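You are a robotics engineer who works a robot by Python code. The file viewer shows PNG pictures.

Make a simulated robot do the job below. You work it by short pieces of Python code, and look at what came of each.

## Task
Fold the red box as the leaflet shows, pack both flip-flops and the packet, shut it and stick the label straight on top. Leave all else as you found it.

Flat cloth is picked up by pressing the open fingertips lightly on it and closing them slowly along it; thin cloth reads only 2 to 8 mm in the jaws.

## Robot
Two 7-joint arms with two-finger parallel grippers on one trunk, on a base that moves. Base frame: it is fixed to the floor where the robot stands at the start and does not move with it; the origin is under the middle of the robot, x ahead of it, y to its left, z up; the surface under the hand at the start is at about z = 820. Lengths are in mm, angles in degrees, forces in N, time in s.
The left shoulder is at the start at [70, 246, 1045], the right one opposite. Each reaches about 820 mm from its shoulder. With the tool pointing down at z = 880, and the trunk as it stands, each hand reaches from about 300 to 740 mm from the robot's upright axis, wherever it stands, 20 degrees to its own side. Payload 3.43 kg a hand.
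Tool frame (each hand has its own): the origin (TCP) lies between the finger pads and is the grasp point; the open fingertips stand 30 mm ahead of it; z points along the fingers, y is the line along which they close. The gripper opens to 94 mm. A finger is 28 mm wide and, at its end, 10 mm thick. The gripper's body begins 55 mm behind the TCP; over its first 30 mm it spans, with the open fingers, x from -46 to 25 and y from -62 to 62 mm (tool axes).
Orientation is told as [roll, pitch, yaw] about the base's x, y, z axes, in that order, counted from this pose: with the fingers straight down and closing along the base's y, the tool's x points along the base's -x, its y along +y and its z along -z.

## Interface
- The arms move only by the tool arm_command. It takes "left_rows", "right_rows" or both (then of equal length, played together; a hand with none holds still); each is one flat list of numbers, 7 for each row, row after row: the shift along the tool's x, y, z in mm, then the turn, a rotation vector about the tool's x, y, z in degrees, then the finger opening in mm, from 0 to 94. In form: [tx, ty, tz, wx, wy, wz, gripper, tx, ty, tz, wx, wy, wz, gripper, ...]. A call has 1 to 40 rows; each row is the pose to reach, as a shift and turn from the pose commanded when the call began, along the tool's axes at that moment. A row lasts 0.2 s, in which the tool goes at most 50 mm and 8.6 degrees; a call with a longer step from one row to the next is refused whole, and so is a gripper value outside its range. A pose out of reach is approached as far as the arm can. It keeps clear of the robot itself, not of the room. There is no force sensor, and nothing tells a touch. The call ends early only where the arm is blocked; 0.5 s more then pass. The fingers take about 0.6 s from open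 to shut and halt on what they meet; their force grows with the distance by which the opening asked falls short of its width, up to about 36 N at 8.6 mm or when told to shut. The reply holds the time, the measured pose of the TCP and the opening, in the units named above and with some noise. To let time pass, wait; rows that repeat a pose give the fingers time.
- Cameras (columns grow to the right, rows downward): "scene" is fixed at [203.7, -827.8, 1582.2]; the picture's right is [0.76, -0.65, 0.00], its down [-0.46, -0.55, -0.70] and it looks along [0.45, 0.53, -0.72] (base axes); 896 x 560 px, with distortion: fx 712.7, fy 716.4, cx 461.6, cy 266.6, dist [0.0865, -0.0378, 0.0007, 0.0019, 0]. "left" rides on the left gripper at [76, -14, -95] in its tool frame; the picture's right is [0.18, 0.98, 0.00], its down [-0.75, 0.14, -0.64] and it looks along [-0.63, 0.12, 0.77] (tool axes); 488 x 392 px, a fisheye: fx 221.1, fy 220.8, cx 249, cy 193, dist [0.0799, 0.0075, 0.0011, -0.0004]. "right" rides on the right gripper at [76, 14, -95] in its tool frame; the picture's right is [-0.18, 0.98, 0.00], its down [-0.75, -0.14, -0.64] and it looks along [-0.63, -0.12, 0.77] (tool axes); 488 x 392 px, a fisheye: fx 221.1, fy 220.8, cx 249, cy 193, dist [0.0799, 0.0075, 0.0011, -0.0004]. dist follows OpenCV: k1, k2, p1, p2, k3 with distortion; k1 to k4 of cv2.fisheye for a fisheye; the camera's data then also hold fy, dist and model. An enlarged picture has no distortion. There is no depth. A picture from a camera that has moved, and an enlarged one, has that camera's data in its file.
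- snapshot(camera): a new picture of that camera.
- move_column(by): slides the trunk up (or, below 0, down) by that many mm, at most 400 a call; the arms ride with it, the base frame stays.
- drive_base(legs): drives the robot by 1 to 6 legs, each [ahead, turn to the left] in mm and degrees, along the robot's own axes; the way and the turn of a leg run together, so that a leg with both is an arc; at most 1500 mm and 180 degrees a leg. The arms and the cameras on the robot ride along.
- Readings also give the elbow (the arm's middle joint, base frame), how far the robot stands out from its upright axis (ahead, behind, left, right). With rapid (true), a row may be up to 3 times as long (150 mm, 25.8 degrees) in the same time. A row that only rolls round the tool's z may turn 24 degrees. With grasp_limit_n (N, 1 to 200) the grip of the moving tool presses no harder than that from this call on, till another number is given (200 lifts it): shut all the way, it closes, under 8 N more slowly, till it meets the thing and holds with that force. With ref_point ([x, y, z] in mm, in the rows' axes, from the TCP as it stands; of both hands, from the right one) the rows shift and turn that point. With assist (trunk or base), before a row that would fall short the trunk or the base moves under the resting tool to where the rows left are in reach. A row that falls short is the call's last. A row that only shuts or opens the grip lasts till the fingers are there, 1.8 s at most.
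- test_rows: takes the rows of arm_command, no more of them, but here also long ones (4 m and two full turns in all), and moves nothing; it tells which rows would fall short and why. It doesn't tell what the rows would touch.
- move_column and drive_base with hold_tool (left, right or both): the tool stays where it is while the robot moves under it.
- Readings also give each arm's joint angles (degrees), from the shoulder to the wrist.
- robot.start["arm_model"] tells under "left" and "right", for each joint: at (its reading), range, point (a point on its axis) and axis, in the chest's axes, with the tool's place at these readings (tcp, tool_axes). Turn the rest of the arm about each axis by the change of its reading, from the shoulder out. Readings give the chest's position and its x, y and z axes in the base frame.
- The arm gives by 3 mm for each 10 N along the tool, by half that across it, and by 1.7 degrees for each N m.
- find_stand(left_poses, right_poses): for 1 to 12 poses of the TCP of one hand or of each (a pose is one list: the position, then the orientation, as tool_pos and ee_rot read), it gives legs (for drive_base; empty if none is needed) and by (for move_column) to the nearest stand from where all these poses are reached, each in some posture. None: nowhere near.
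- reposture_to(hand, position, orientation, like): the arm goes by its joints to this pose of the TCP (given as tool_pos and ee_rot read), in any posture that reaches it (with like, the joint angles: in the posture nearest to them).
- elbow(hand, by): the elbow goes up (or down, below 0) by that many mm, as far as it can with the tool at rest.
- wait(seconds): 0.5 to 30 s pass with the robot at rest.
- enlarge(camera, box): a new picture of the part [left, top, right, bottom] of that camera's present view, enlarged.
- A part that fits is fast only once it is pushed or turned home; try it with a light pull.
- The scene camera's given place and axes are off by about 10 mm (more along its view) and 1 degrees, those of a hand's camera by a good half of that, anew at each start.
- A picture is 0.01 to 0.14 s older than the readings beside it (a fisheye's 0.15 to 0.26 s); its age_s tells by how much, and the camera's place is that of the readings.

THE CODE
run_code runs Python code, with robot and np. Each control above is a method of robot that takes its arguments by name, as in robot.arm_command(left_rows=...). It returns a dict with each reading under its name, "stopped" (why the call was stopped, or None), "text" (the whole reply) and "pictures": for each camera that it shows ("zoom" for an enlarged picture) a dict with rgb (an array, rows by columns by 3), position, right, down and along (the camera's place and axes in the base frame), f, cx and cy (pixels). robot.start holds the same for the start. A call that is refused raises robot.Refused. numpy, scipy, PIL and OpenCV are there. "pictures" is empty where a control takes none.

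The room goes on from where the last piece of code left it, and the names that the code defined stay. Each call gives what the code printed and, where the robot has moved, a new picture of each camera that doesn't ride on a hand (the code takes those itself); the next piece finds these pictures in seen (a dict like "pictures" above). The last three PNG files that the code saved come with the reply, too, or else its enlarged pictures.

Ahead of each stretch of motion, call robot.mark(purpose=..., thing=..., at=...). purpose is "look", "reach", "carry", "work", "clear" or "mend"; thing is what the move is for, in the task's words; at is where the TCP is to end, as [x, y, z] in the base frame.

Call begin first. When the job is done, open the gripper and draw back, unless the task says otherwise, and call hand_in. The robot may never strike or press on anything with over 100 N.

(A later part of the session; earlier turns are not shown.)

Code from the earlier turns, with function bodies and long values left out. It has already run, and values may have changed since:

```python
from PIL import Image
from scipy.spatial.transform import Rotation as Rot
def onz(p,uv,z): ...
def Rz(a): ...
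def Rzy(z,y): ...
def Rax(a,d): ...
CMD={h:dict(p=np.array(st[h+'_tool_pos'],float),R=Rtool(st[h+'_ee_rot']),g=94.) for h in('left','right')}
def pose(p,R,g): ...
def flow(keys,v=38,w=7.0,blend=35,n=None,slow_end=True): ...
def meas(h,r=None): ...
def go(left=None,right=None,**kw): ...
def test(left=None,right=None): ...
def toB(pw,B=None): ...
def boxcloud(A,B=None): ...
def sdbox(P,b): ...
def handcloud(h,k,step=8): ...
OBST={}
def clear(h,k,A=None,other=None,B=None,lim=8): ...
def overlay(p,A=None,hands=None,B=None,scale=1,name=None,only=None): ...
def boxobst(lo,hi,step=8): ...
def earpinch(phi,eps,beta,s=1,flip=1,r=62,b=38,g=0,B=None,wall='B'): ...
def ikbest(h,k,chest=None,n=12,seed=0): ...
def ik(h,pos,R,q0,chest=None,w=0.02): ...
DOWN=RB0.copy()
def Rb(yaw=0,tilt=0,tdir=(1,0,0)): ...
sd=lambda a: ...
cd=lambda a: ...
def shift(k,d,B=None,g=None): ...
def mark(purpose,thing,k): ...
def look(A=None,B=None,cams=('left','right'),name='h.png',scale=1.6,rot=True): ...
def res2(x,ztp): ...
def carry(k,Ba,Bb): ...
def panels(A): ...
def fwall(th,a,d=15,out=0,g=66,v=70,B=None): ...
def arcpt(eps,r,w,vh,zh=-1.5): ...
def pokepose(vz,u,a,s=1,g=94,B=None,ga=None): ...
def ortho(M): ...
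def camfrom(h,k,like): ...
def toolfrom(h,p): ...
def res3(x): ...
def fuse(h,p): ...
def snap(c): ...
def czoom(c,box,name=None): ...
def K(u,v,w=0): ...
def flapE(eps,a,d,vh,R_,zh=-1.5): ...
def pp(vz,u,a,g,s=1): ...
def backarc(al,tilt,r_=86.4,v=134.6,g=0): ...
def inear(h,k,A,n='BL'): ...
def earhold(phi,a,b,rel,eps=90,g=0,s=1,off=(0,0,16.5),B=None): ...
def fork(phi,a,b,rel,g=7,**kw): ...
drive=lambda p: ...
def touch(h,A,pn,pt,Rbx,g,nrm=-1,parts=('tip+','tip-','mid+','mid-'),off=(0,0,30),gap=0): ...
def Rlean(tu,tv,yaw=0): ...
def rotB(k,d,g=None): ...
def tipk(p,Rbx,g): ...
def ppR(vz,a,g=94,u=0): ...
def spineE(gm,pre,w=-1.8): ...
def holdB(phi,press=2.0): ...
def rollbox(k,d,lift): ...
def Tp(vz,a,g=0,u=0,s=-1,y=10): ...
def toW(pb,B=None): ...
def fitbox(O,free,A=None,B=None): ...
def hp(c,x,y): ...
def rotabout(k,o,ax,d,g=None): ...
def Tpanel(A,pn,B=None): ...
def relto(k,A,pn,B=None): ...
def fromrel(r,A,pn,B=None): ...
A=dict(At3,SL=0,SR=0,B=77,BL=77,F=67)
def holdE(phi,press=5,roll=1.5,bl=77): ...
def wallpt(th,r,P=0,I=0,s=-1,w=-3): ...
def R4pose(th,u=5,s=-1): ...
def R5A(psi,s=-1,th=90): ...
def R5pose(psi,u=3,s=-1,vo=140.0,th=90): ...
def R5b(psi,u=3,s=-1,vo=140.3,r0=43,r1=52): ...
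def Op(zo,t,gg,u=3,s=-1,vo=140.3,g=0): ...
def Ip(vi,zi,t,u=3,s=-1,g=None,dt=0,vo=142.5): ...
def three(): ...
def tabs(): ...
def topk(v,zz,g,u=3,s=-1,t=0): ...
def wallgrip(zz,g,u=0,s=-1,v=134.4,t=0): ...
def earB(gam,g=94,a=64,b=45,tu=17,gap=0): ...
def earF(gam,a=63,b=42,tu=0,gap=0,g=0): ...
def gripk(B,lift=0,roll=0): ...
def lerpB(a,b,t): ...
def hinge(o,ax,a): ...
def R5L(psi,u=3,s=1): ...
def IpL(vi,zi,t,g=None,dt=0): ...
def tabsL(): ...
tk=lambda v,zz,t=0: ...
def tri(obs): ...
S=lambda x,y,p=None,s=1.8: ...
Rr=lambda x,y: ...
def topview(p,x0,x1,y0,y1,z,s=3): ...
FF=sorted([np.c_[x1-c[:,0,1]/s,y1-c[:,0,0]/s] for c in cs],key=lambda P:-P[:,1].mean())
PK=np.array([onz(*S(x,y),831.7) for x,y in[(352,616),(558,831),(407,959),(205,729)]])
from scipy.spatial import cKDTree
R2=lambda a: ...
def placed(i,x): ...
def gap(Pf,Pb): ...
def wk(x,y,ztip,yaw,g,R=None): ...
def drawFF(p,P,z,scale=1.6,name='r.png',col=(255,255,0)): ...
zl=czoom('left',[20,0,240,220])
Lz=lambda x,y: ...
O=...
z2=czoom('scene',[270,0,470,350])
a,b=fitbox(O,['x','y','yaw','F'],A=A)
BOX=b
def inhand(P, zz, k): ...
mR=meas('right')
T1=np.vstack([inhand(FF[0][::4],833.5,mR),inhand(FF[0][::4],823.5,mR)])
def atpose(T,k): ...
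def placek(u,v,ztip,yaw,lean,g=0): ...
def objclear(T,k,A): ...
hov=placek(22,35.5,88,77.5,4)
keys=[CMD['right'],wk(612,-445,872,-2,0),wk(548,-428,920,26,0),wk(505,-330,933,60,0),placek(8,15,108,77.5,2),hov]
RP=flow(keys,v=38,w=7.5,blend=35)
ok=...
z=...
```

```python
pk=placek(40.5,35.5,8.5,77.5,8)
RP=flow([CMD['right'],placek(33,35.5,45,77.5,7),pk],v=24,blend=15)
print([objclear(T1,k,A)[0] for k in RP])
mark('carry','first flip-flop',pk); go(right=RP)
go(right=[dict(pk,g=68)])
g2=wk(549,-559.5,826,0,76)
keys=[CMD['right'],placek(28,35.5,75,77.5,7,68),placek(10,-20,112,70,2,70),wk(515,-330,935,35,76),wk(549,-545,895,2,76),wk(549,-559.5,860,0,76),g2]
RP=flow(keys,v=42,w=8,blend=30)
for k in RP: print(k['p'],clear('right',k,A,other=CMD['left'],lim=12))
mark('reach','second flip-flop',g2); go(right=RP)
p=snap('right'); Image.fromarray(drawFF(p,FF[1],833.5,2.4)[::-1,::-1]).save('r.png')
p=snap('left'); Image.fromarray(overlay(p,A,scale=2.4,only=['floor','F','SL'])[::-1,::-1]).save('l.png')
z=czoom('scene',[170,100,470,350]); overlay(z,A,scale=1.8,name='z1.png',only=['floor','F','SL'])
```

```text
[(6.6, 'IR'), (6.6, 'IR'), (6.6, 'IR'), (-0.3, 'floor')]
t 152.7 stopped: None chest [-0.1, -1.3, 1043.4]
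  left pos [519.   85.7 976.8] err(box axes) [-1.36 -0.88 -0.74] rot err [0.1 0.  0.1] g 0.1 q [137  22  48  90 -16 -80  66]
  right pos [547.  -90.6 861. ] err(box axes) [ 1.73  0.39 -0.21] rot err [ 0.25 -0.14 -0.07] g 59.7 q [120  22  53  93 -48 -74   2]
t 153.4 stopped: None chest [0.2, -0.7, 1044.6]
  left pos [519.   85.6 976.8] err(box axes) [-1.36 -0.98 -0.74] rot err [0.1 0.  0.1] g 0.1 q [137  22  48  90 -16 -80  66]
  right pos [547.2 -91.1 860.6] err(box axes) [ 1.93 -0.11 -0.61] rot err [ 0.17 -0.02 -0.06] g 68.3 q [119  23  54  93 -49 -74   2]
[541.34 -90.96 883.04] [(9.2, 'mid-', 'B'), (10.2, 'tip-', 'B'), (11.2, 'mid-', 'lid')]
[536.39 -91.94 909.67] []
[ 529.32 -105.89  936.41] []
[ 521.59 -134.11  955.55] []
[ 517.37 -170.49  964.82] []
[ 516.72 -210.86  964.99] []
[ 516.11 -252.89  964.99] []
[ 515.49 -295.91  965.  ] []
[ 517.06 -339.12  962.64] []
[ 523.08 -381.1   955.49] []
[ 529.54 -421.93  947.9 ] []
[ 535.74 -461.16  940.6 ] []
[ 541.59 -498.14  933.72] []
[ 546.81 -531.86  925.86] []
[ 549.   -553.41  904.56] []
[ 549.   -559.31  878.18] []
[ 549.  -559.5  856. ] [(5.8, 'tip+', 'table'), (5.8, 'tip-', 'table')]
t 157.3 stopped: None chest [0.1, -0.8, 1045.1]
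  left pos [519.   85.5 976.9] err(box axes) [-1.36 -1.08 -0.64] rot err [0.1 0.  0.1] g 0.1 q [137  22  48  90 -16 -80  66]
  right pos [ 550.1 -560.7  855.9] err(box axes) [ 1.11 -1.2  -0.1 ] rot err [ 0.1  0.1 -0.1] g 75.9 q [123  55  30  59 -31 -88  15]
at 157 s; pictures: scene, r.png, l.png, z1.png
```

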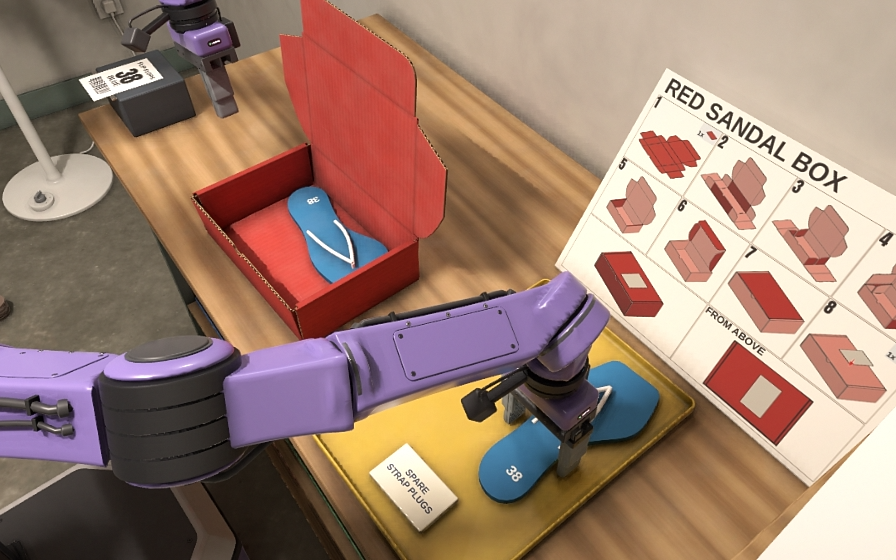

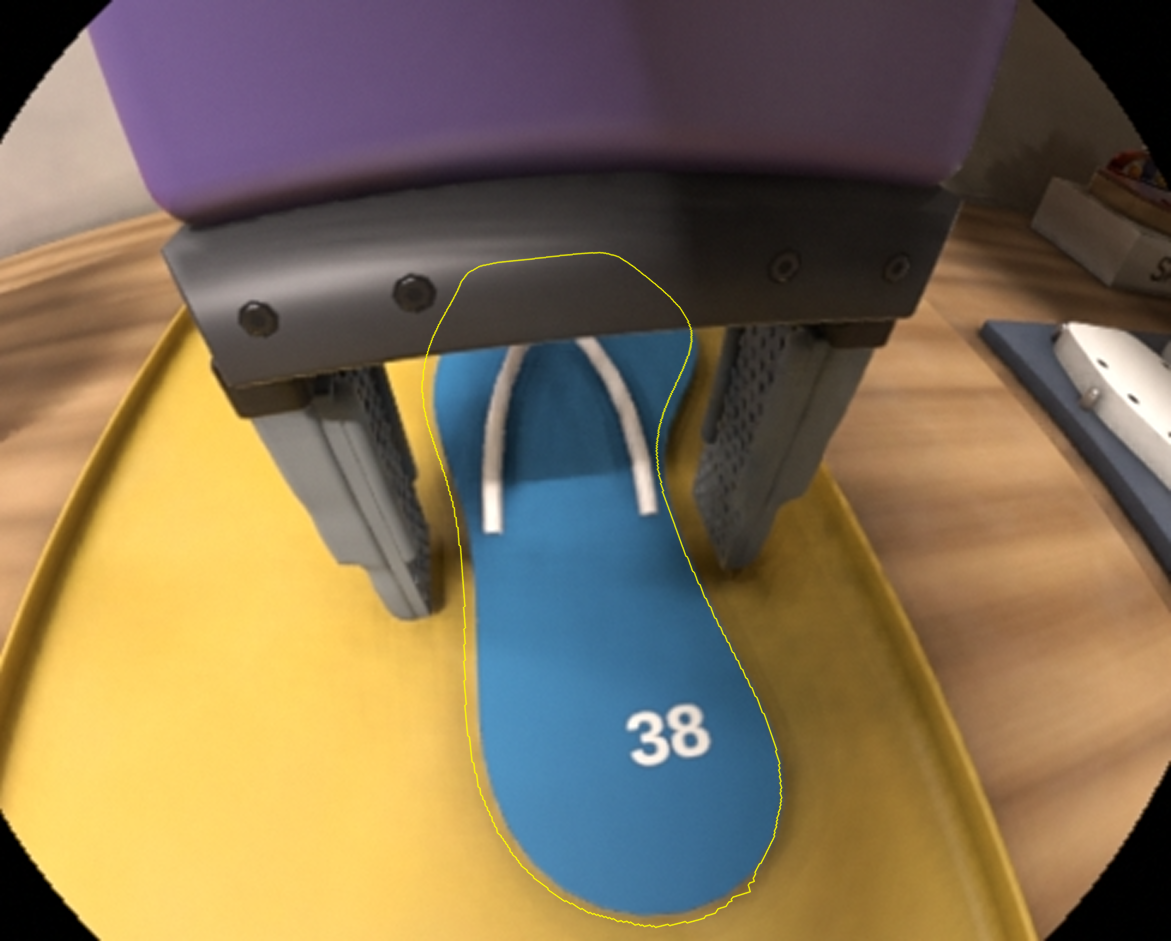

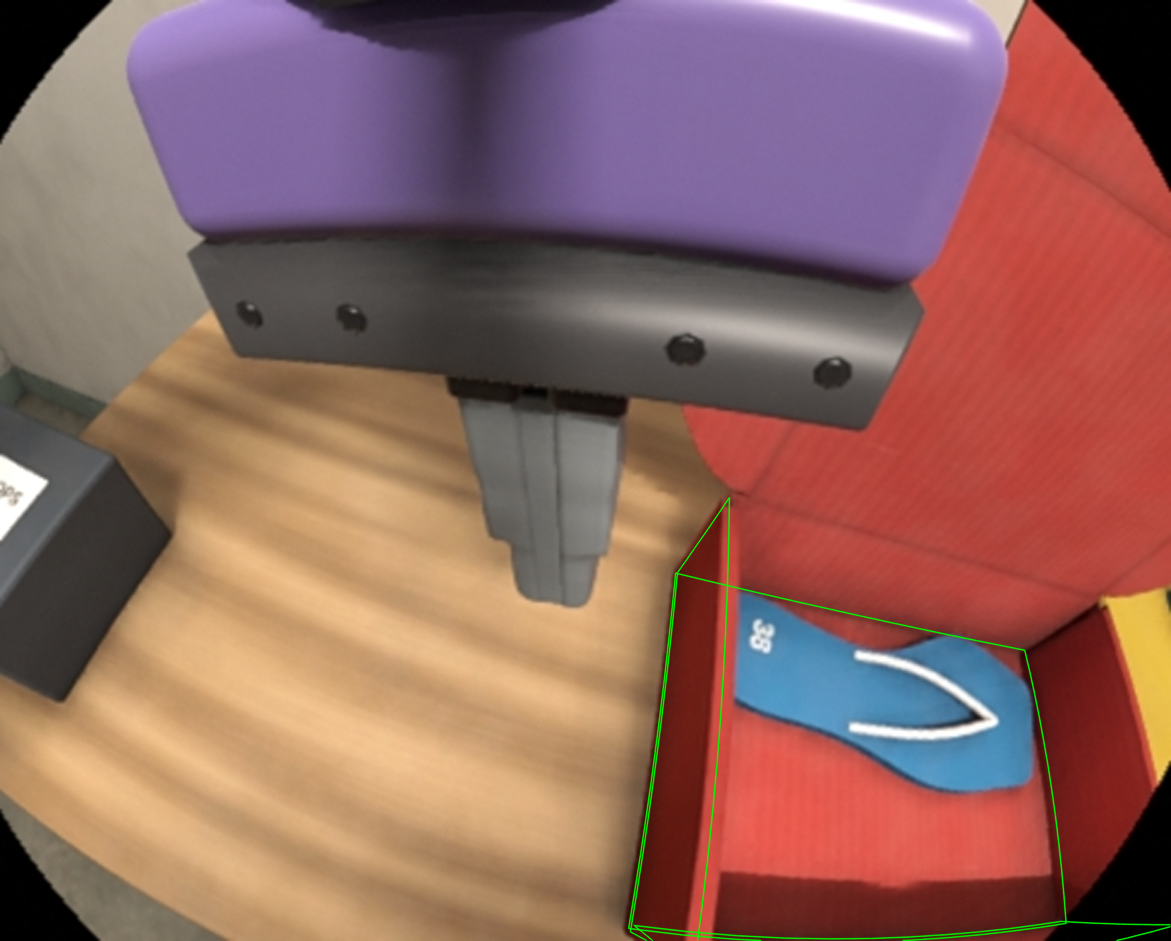

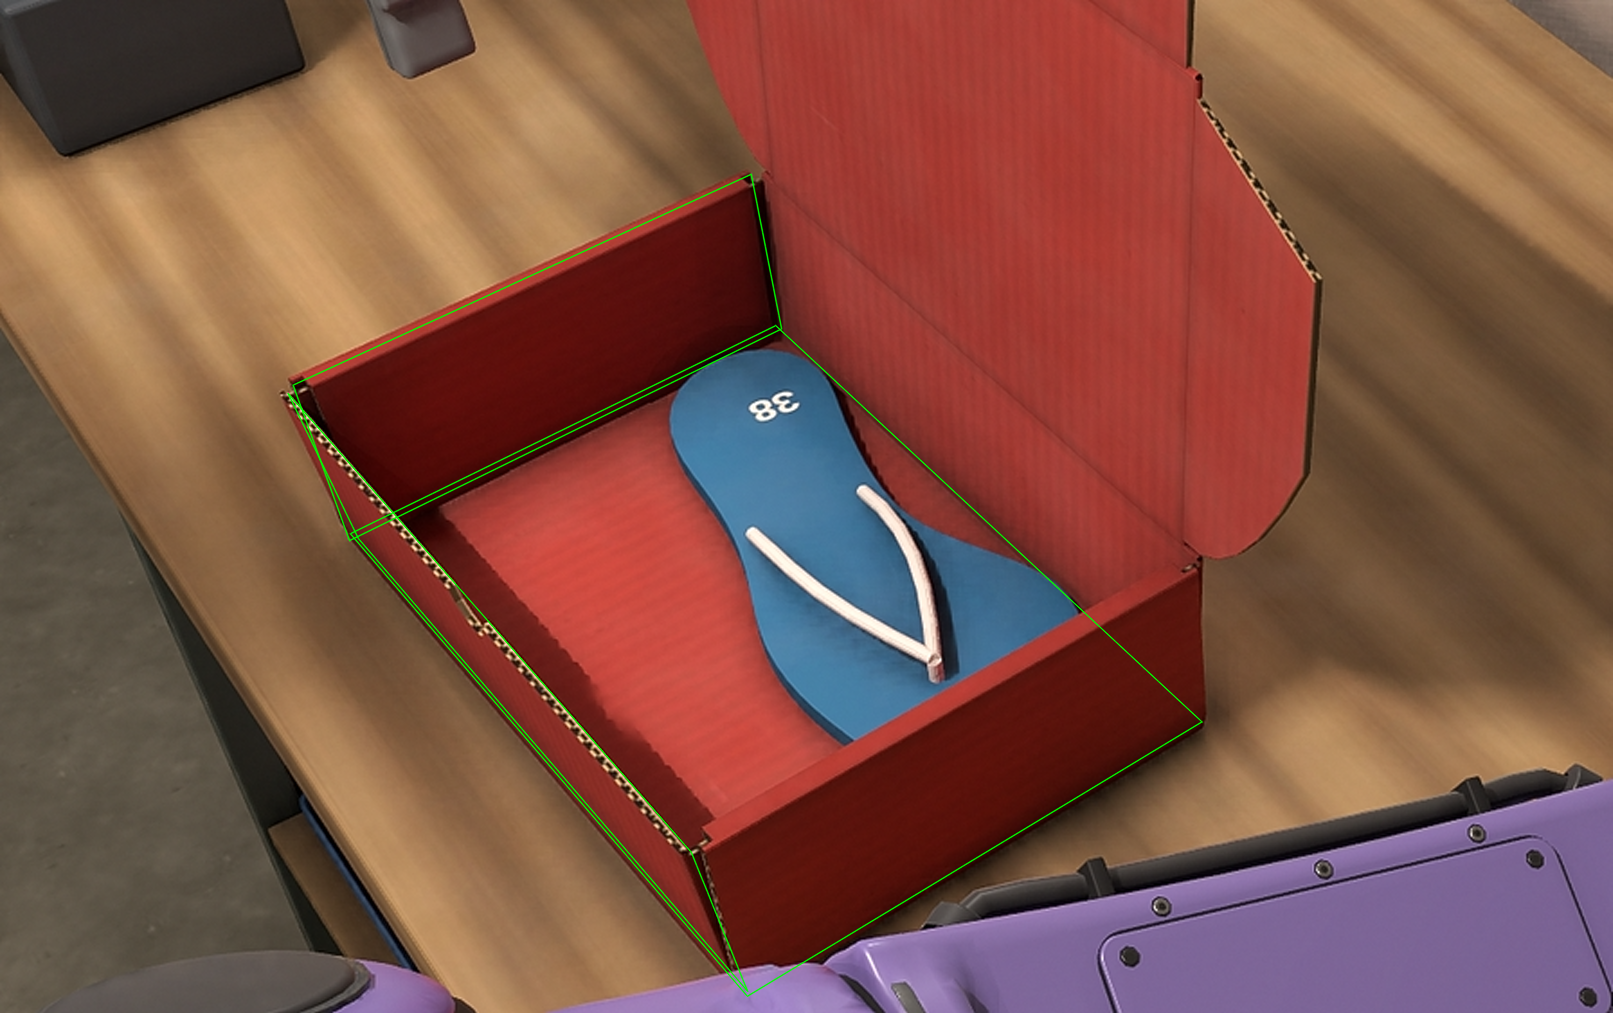

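```python
mark('reach','second flip-flop',g2); go(right=[dict(g2,g=0)],grasp_limit_n=18)
src=np.array([onz(*S(*a),zz)[:2] for a,zz in[((743,188),833.5),((834,276),833.5),((546,407),833.5),((952,163),833.5)]])
dst=np.array([toB(onz(*S(*a,z),zz))[:2] for a,zz in[((753,534),833.5),((863,490),833.5),((937,676),833.5),((773,406),833.5)]])
def rigid(a,b):
    H=(a-a.mean(0)).T@(b-b.mean(0)); an=np.degrees(np.arctan2(H[0,1]-H[1,0],H[0,0]+H[1,1])); f=lambda P:(P-a.mean(0))@R2(an).T+b.mean(0); print('ang',an,'res',np.linalg.norm(f(a)-b,axis=1)); return f
F1=rigid(src,dst)(FF[0]); print(F1.min(0),F1.max(0))
p=snap('right'); mR2=meas('right'); Image.fromarray(drawFF(p,FF[1],833.5,2.4)[::-1,::-1]).save('r.png')
T2=np.vstack([inhand(FF[1][::4],833.5,mR2),inhand(FF[1][::4],823.5,mR2)])
for yaw in(88,90,91,92,93,94):
    k=placek(0,0,12,yaw,0); Q=toB(atpose(T2,k))[:len(T2)//2]
    du=-80-Q[:,0].min(); dv=-(Q[:,1].max()+Q[:,1].min())/2; Q=Q+[du,dv,0]
    vs,g=gap(Q[:,:2],F1); print(yaw,round(du,1),round(dv,1),'len',round(np.ptp(Q[:,1]),1),'gap',round(g.min(),1),'at',vs[g.argmin()],g[::8].round(0))
```

```text
t 158.2 stopped: None chest [0.2, -0.8, 1045.1]
  left pos [519.   85.5 976.8] err(box axes) [-1.36 -1.08 -0.74] rot err [0.1 0.  0.1] g 0.1 q [137  22  48  90 -16 -80  66]
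  right pos [ 549.8 -560.5  855.4] err(box axes) [ 0.8 -1.  -0.6] rot err [-0.   0.1 -0.2] g 59.3 q [123  55  30  59 -31 -88  16]
ang 83.68132179704297 res [0.66 0.38 0.83 0.24]
[ -11.8 -124.1] [ 87.19 122.61]
88 -42.6 -30.7 len 243.9 gap -7.7 at 57.0 [48.  5.  3.  3.  5.  6.  0. -7. -6.  4. 32.]
90 -40.3 -31.3 len 244.8 gap -6.9 at 57.0 [43.  1. -1.  1.  3.  5.  1. -6. -5.  6. 34.]
91 -39.0 -31.7 len 245.3 gap -6.3 at 54.0 [40. -2. -3. -1.  2.  5.  0. -5. -5.  6. 35.]
92 -37.8 -32.0 len 245.7 gap -5.9 at 57.0 [37. -4. -5. -2.  1.  4.  1. -5. -4.  7. 35.]
93 -36.6 -32.4 len 246.1 gap -7.2 at -84.0 [35. -7. -6. -4.  0.  3.  1. -5. -4.  8. 37.]
94 -35.3 -32.7 len 246.4 gap -9.5 at -84.0 [32. -9. -9. -6. -1.  3.  1. -5. -3.  9. 38.]
at 158 s; pictures: scene, r.png
```

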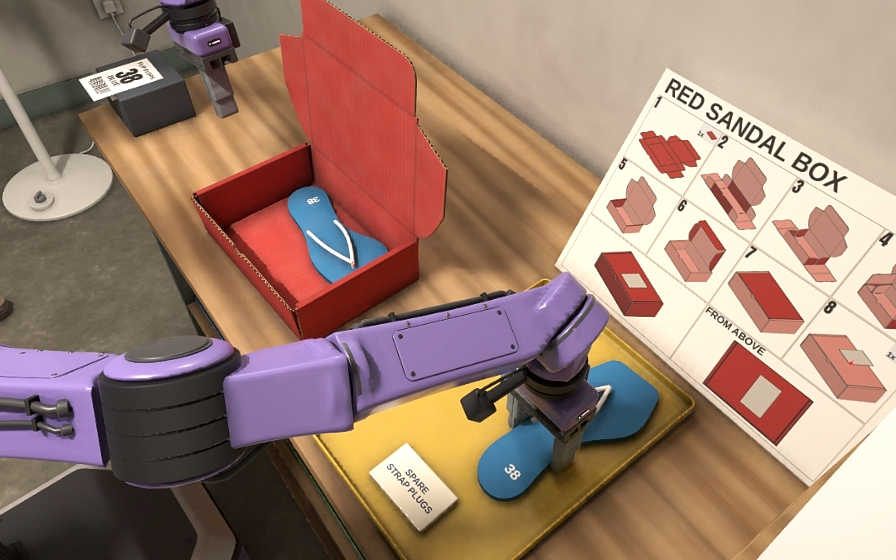

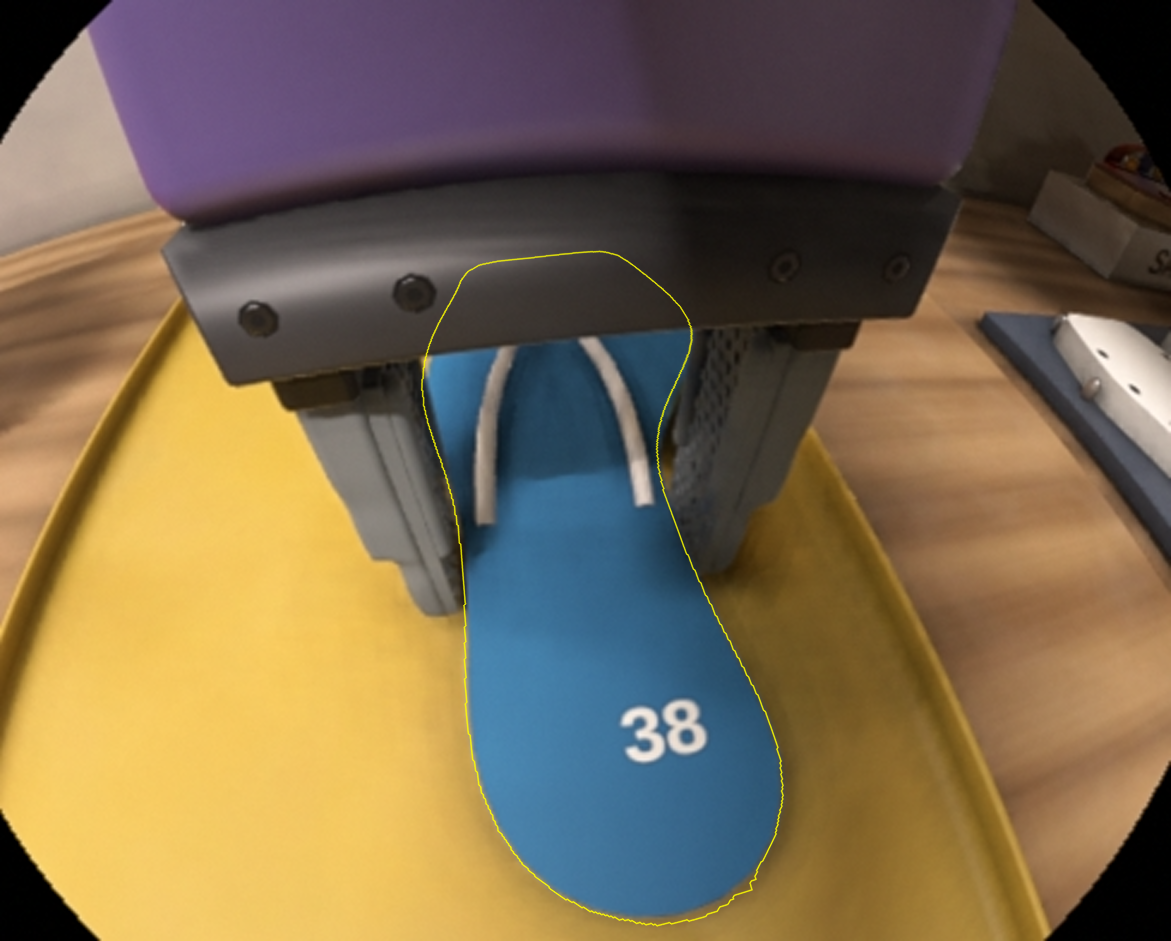

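```python
pk2=placek(-37,-32.5,11,92,3); hov2=placek(-28,-32.5,90,92,1)
Q=toB(atpose(T2,pk2)); print(Q.min(0),Q.max(0),clear('right',dict(pk2,g=67),A,lim=15))
keys=[CMD['right'],wk(545,-558,872,3,0),wk(500,-500,920,32,0),wk(472,-370,933,72,0),placek(-30,-55,108,92,0),hov2]
RP=flow(keys,v=40,w=8,blend=35)
ok=True
for k in RP:
    oc=objclear(T2,k,A); hc=clear('right',dict(k,g=60),A,other=CMD['left'],lim=20); print(k['p'],oc,hc)
    if oc[0][0]<12: ok=False
test(right=RP+[pk2])
if ok:
    mark('carry','second flip-flop',pk2); go(right=RP)
    W=atpose(inhand(FF[1],833.5,mR2),meas('right'))
    p=snap('right'); Image.fromarray(drawFF(p,W,0,2.4)[::-1,::-1]).save('r.png')
    z=czoom('scene',[170,100,470,350]); Image.fromarray(drawFF(z,W,0,1.8)).save('z1.png')
    p=snap('left'); Image.fromarray(drawFF(p,W,0,2.4)[::-1,::-1]).save('l.png')
```

```text
[ -79.55 -123.33    7.02] [ 22.35 122.42  22.35] [(4.7, 'mid+', 'F'), (8.8, 'tip+', 'floor'), (9.5, 'mount+', 'F'), (9.7, 'tip+', 'F'), (11.5, 'tip+', 'table'), (12.8, 'tip-', 'floor')]
[ 547.23 -558.84  876.36] [(126.2, 'trayrim'), (229.9, 'DR')] []
[ 542.47 -554.32  899.91] [(121.1, 'trayrim'), (212.3, 'DR')] []
[ 533.65 -543.37  914.11] [(108.0, 'trayrim'), (189.3, 'DR')] []
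[ 523.73 -530.59  924.69] [(93.6, 'trayrim'), (164.5, 'DR')] []
[ 512.97 -516.71  936.17] [(81.1, 'trayrim'), (135.6, 'DR')] []
[ 502.64 -500.32  946.64] [(77.4, 'trayrim'), (100.7, 'DR')] []
[ 495.3  -478.13  952.17] [(65.2, 'DR'), (80.9, 'trayrim')] []
[ 489.75 -452.39  954.76] [(36.0, 'DR'), (71.3, 'PR')] []
[ 484.12 -426.28  957.37] [(16.6, 'DR'), (40.3, 'PR')] []
[ 478.5  -400.17  959.98] [(12.5, 'DR'), (29.7, 'SR')] []
[ 473.74 -369.73  962.23] [(31.8, 'SR'), (31.9, 'PR')] []
[ 473.34 -331.24  962.59] [(32.1, 'SR'), (32.2, 'PR')] []
[ 474.62 -294.38  962.2 ] [(31.7, 'SR'), (31.8, 'PR')] []
[ 475.82 -259.71  961.83] [(31.3, 'SR'), (31.4, 'PR')] []
[ 476.93 -227.78  961.49] [(30.9, 'SR'), (31.0, 'PR')] []
[ 477.95 -199.16  960.53] [(29.8, 'SR'), (29.9, 'PR')] []
[ 479.02 -175.08  955.09] [(24.4, 'PR'), (24.4, 'SR')] []
[ 480.12 -158.69  943.  ] [(15.1, 'IR'), (15.1, 'PR')] []
every row is in reach
t 162.4 stopped: None chest [0.1, -0.9, 1044.1]
  left pos [518.9  85.4 976.8] err(box axes) [-1.46 -1.18 -0.74] rot err [0.1 0.  0.1] g 0.1 q [137  22  48  90 -16 -80  66]
  right pos [ 479.5 -157.5  942.8] err(box axes) [-0.63  1.19 -0.2 ] rot err [ 0.14 -0.1   0.26] g 59.4 q [133  38  53 106 -34 -90 -12]
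at 162 s; pictures: scene, r.png, z1.png, l.png
```

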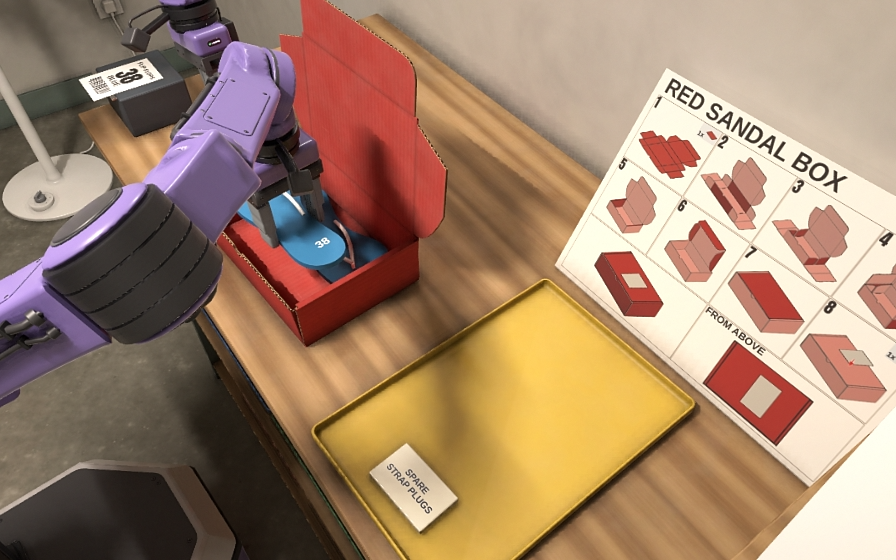

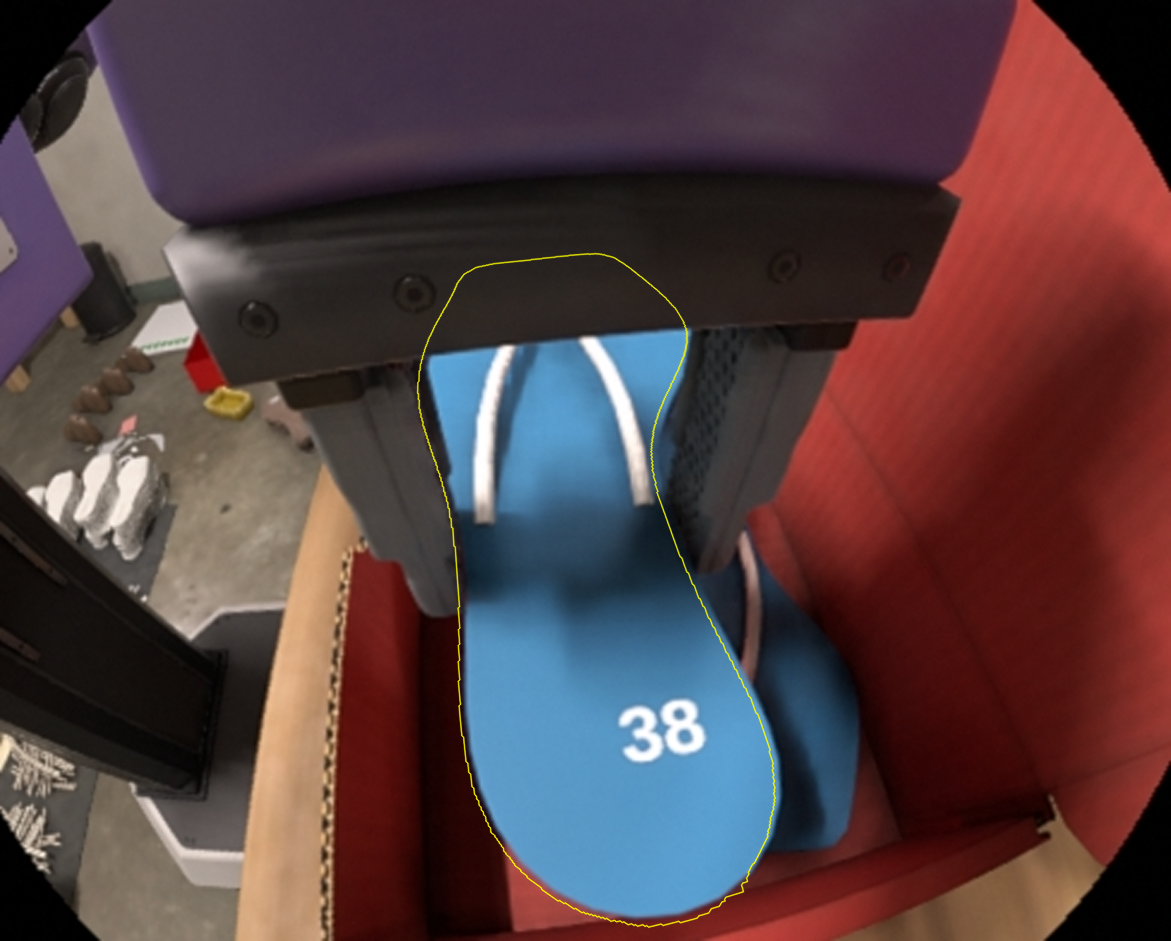

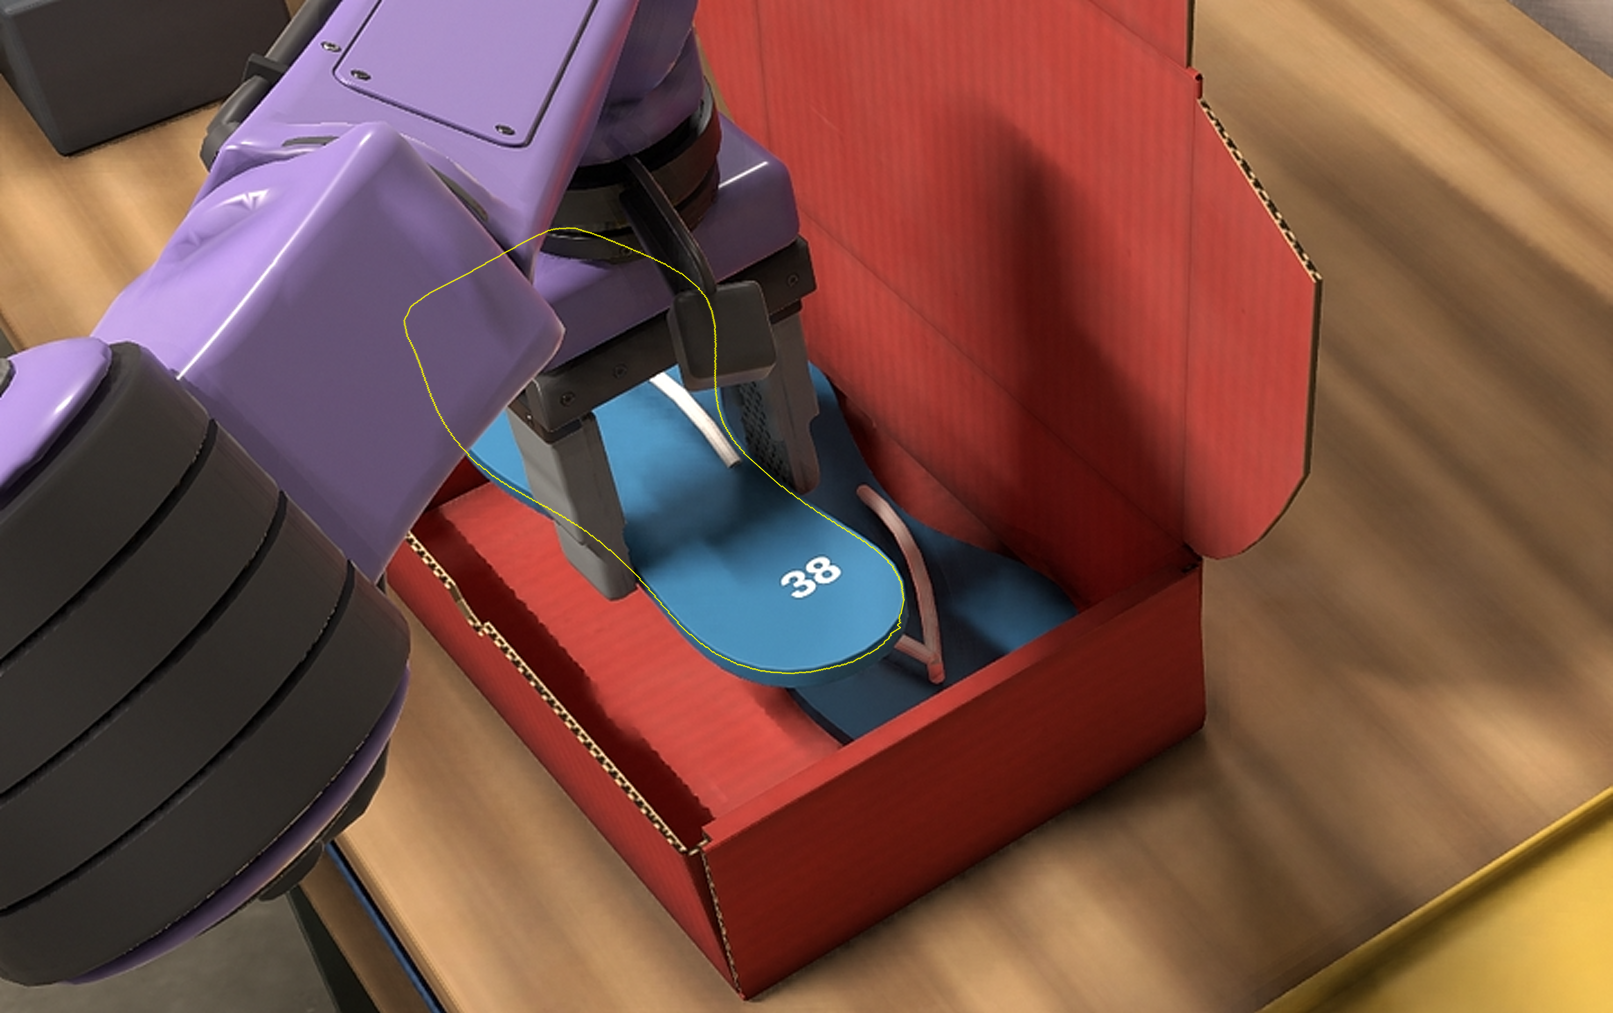

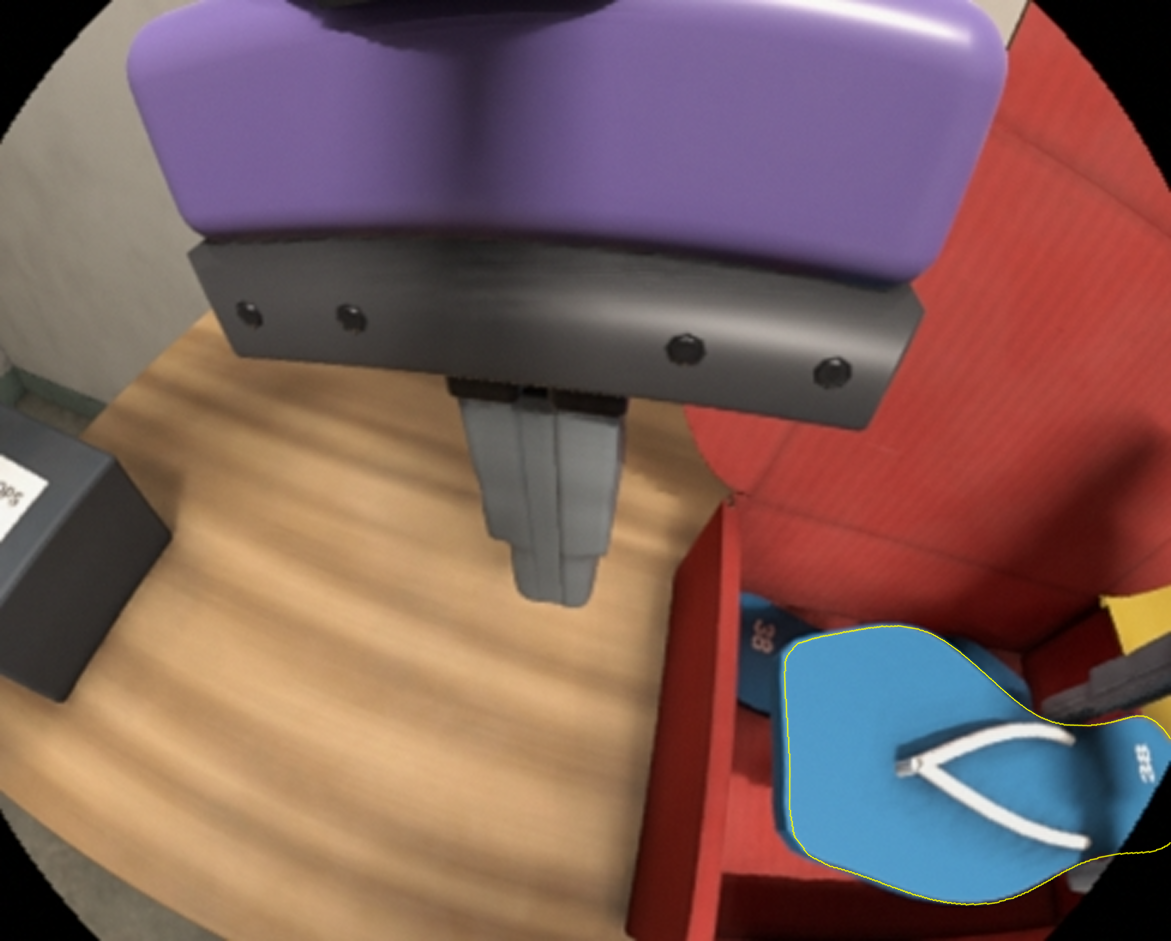

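```python
pk2=placek(-37,-34,11.5,92,3)
RP=flow([CMD['right'],placek(-33,-34,50,92,2),pk2],v=22,blend=15)
mark('carry','second flip-flop',pk2); go(right=RP)
go(right=[dict(pk2,g=67)])
g3=wk(404,-507.5,825.5,92,66)
keys=[CMD['right'],placek(-34,-34,80,92,1,67),placek(-42,-80,106,92,0,66),wk(440,-340,925,92,66),wk(404,-500,880,92,66),wk(404,-507.5,855,92,66),g3]
RP=flow(keys,v=42,w=8,blend=30)
for k in RP: print(k['p'],clear('right',k,A,other=CMD['left'],lim=12))
test(right=RP)
mark('reach','packet',g3); go(right=RP)
p=snap('right'); Image.fromarray(drawFF(p,PK,0,2.4)[::-1,::-1]).save('r.png')
p=snap('left'); Image.fromarray(overlay(p,A,scale=2.4,only=['floor','F','SL'])[::-1,::-1]).save('l.png')
z=czoom('scene',[170,100,470,350]); overlay(z,A,scale=1.8,name='z1.png',only=['floor','F','SL'])
```

```text
t 163.9 stopped: None chest [0.2, 0.1, 1043.7]
  left pos [519.1  85.7 976.8] err(box axes) [-1.26 -0.88 -0.74] rot err [0.1 0.  0.1] g 0.1 q [137  22  48  90 -15 -80  66]
  right pos [ 470.9 -158.6  863.9] err(box axes) [ 0.83  1.55 -0.56] rot err [-0.1  -0.01  0.16] g 59.4 q [127  39  50 112 -48 -78 -10]
t 164.5 stopped: None chest [-0.0, 0.1, 1043.8]
  left pos [518.9  85.7 976.8] err(box axes) [-1.46 -0.88 -0.74] rot err [0.1 0.  0.1] g 0.1 q [137  22  48  90 -15 -80  66]
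  right pos [ 470.9 -158.7  863.7] err(box axes) [ 0.83  1.45 -0.76] rot err [-0.1  -0.01  0.16] g 67.7 q [127  39  50 112 -48 -78 -10]
[ 471.46 -160.15  888.06] [(8.0, 'mid+', 'F')]
[ 472.88 -161.88  917.94] []
[ 470.43 -182.21  945.4 ] []
[ 463.87 -218.82  957.43] []
[ 455.74 -260.28  957.38] []
[ 447.22 -303.46  956.09] []
[ 438.33 -346.93  952.  ] []
[ 429.06 -388.61  941.33] []
[ 420.11 -428.39  930.14] []
[ 411.78 -465.44  919.72] []
[ 404.96 -497.17  906.48] []
[ 404.   -507.14  879.14] []
[ 404.  -507.5  855.5] [(5.3, 'tip+', 'table'), (5.3, 'tip-', 'table')]
every row is in reach
t 167.7 stopped: None chest [-0.0, -0.2, 1043.8]
  left pos [518.9  85.5 977. ] err(box axes) [-1.46 -1.08 -0.54] rot err [0.1 0.  0.1] g 0.1 q [137  22  48  90 -15 -80  66]
  right pos [ 401.5 -508.1  857.3] err(box axes) [-2.5  -0.61  1.8 ] rot err [ 0.2  -0.09 -0.1 ] g 66.1 q [ 147  101   39  106  -55 -122  -40]
at 168 s; pictures: scene, r.png, l.png, z1.png
```

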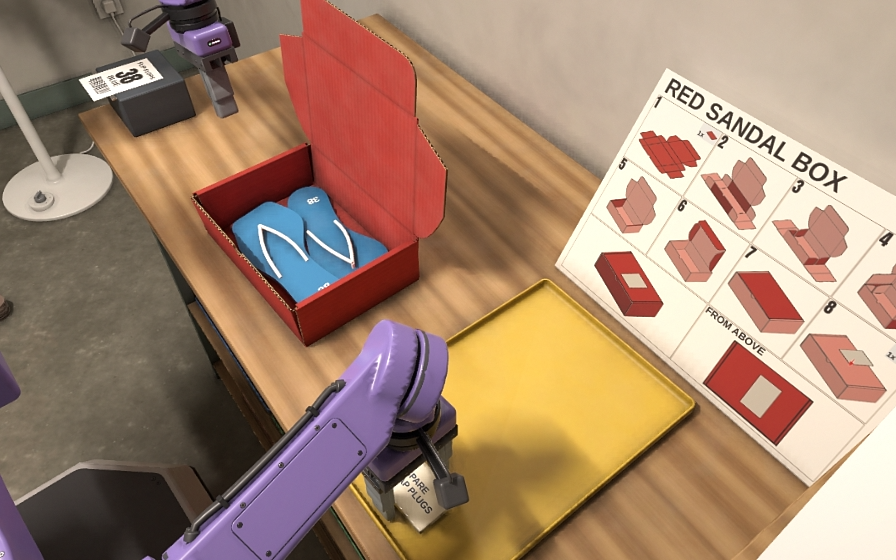

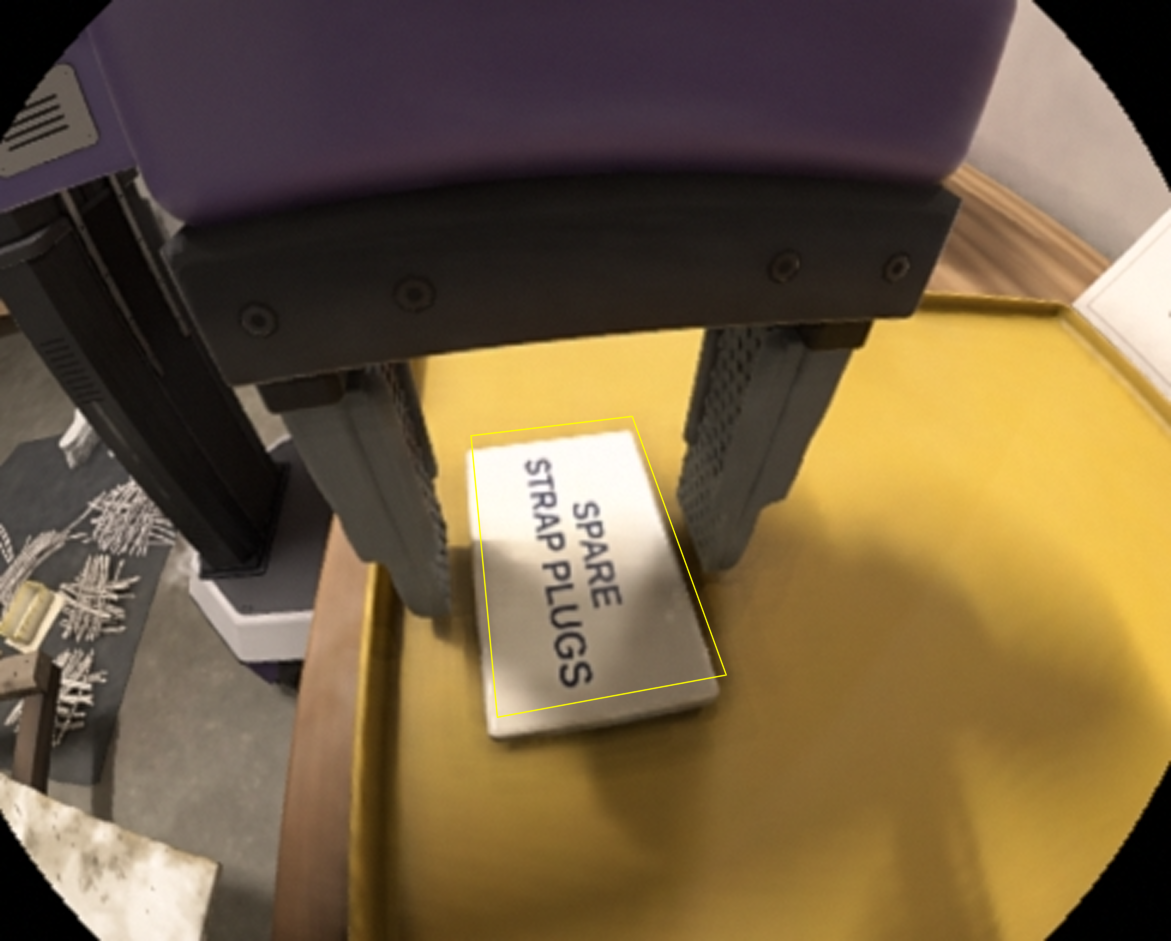

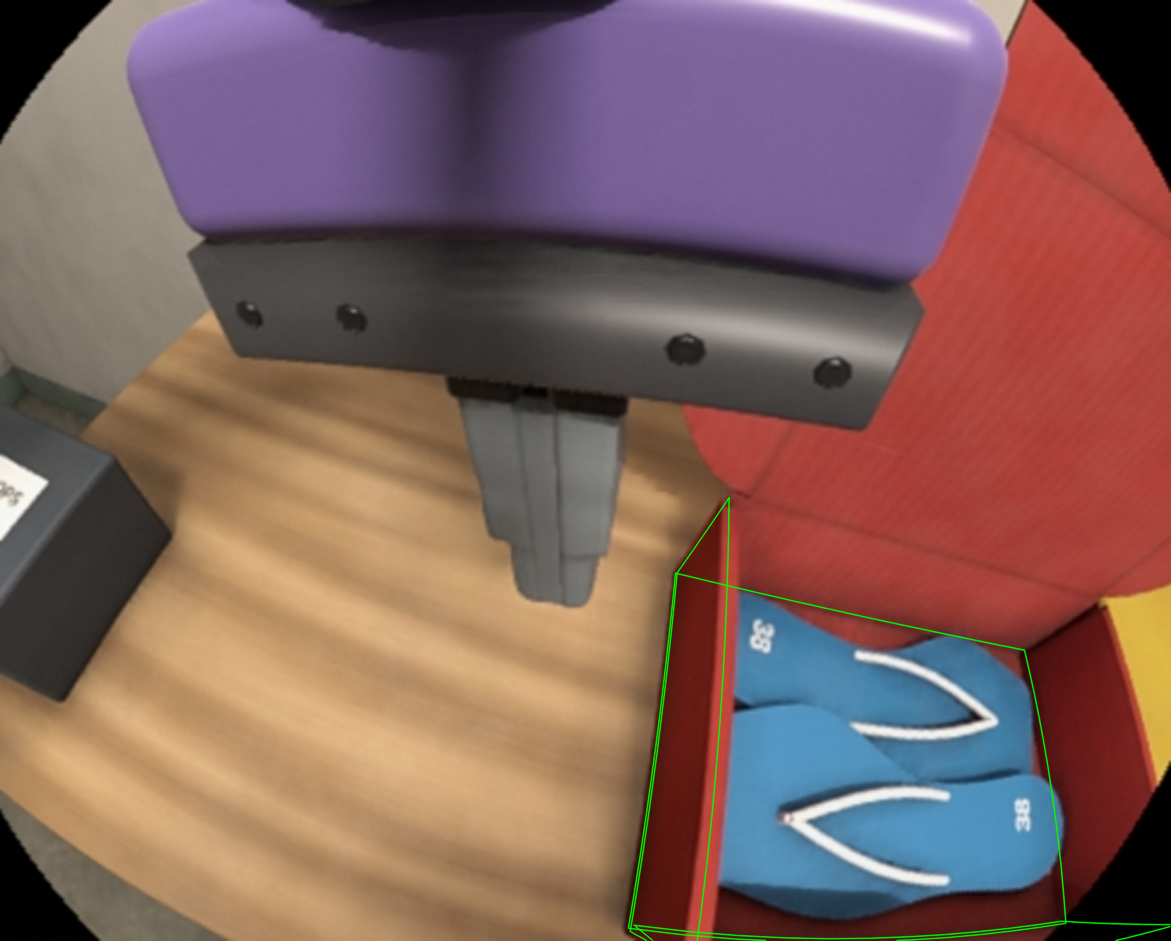

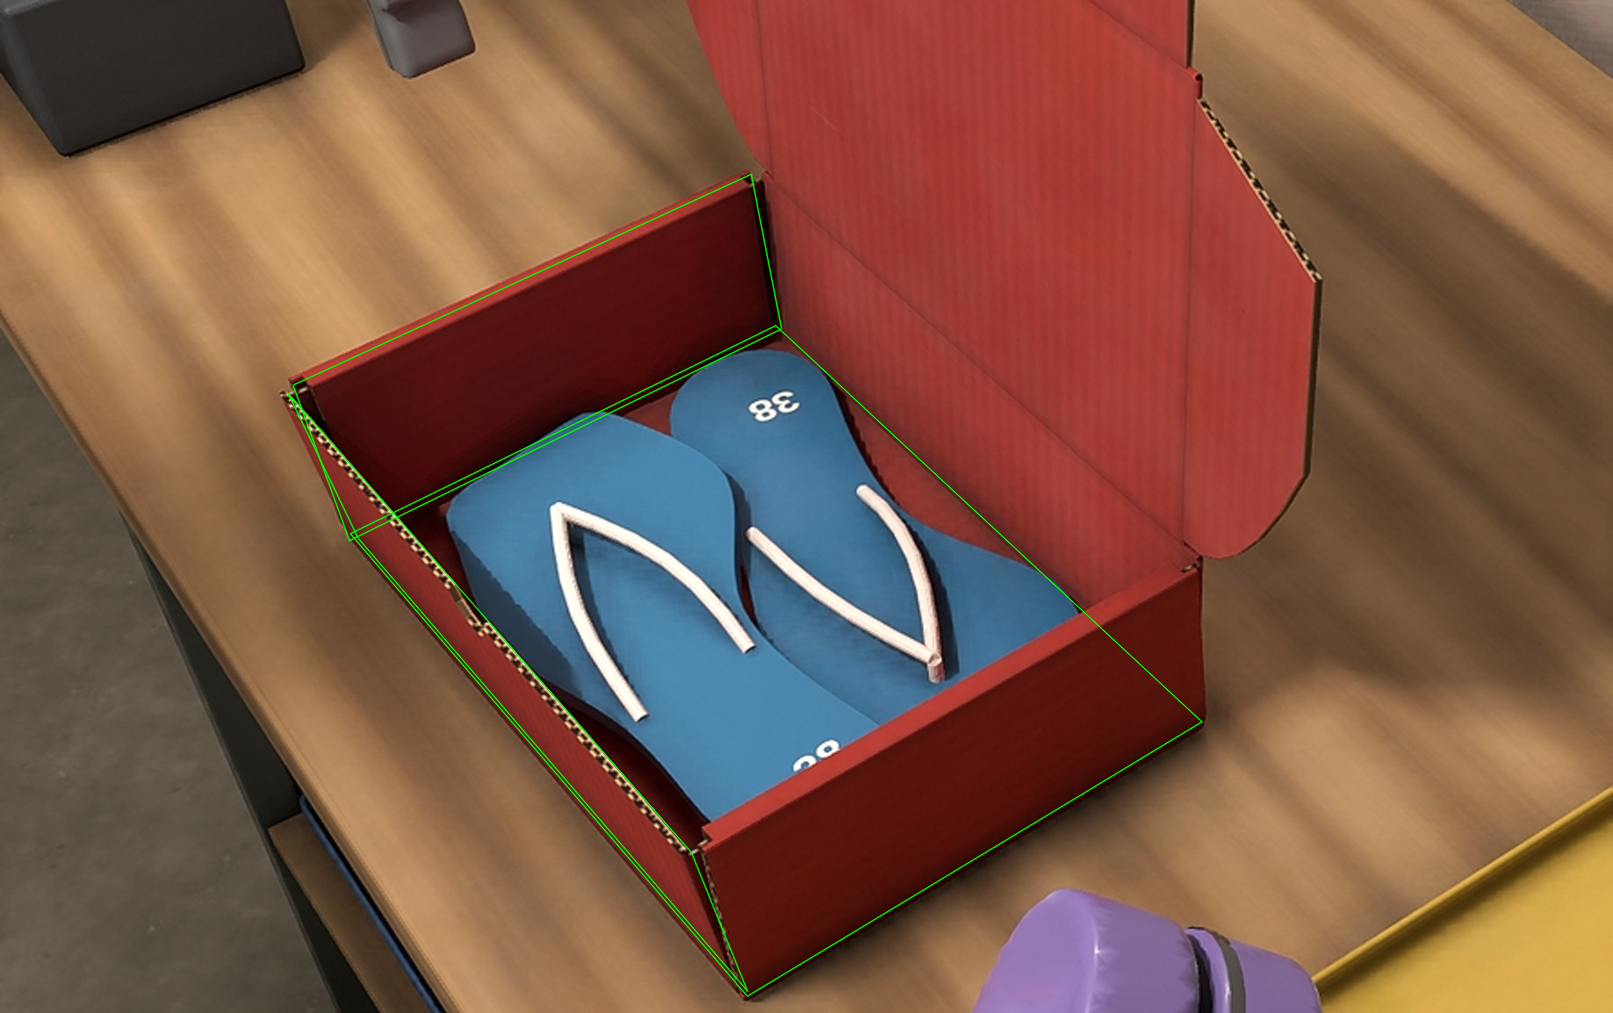

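```python
mark('reach','packet',g3); go(right=[wk(403,-508,824.5,92,0)],grasp_limit_n=14)
pl=snap('left'); zl=czoom('left',[20,30,220,230])
Lp=lambda x,y:(pl,((1170-x+.5)/2.4-.5,(940-y+.5)/2.4-.5))
pts=[tri([S(*a,z),Lp(*b)]) for a,b in[((641,717),(947,881)),((750,649),(947,796)),((558,509),(786,818))]]
for q in pts: print(toB(q[0]),q[1])
src=np.array([[558.4,-537.7,834.2],[556.6,-581.4,834.2],[655.4,-567.3,843.4]])
src=np.array([onz(*S(864,529),834.2),onz(*S(968,636),834.2),onz(*S(1172,390),844.4)])
dst=np.array([toB(q[0]) for q in pts]); Rr_,_=Rot.align_vectors(dst-dst.mean(0),src-src.mean(0))
F2=Rr_.apply(np.c_[FF[1],np.full(len(FF[1]),833.5)]-src.mean(0))+dst.mean(0); print(F2.min(0),F2.max(0))
Image.fromarray(drawFF(pl,toW(F2),0,2.4)[::-1,::-1]).save('l.png')
p=snap('right'); Image.fromarray(drawFF(p,PK,0,2.4)[::-1,::-1]).save('r.png')
```

```text
t 168.7 stopped: None chest [-0.0, -0.1, 1043.8]
  left pos [518.9  85.5 976.8] err(box axes) [-1.46 -1.08 -0.74] rot err [0.1 0.  0.1] g 0.1 q [137  22  48  90 -15 -80  66]
  right pos [ 401.7 -508.4  856.8] err(box axes) [-1.3  -0.41  2.3 ] rot err [ 0.2  -0.09 -0.1 ] g 53.9 q [ 147  101   39  106  -55 -121  -41]
[-61.22 -24.05  14.19] [0.7, 0.7]
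[-17.48 -23.88  17.71] [0.8, 0.8]
[-34.78  77.43  20.91] [0.8, 0.8]
[ -79.17 -121.58    5.53] [ 22.36 123.52  22.6 ]
at 169 s; pictures: scene, l.png, r.png
```

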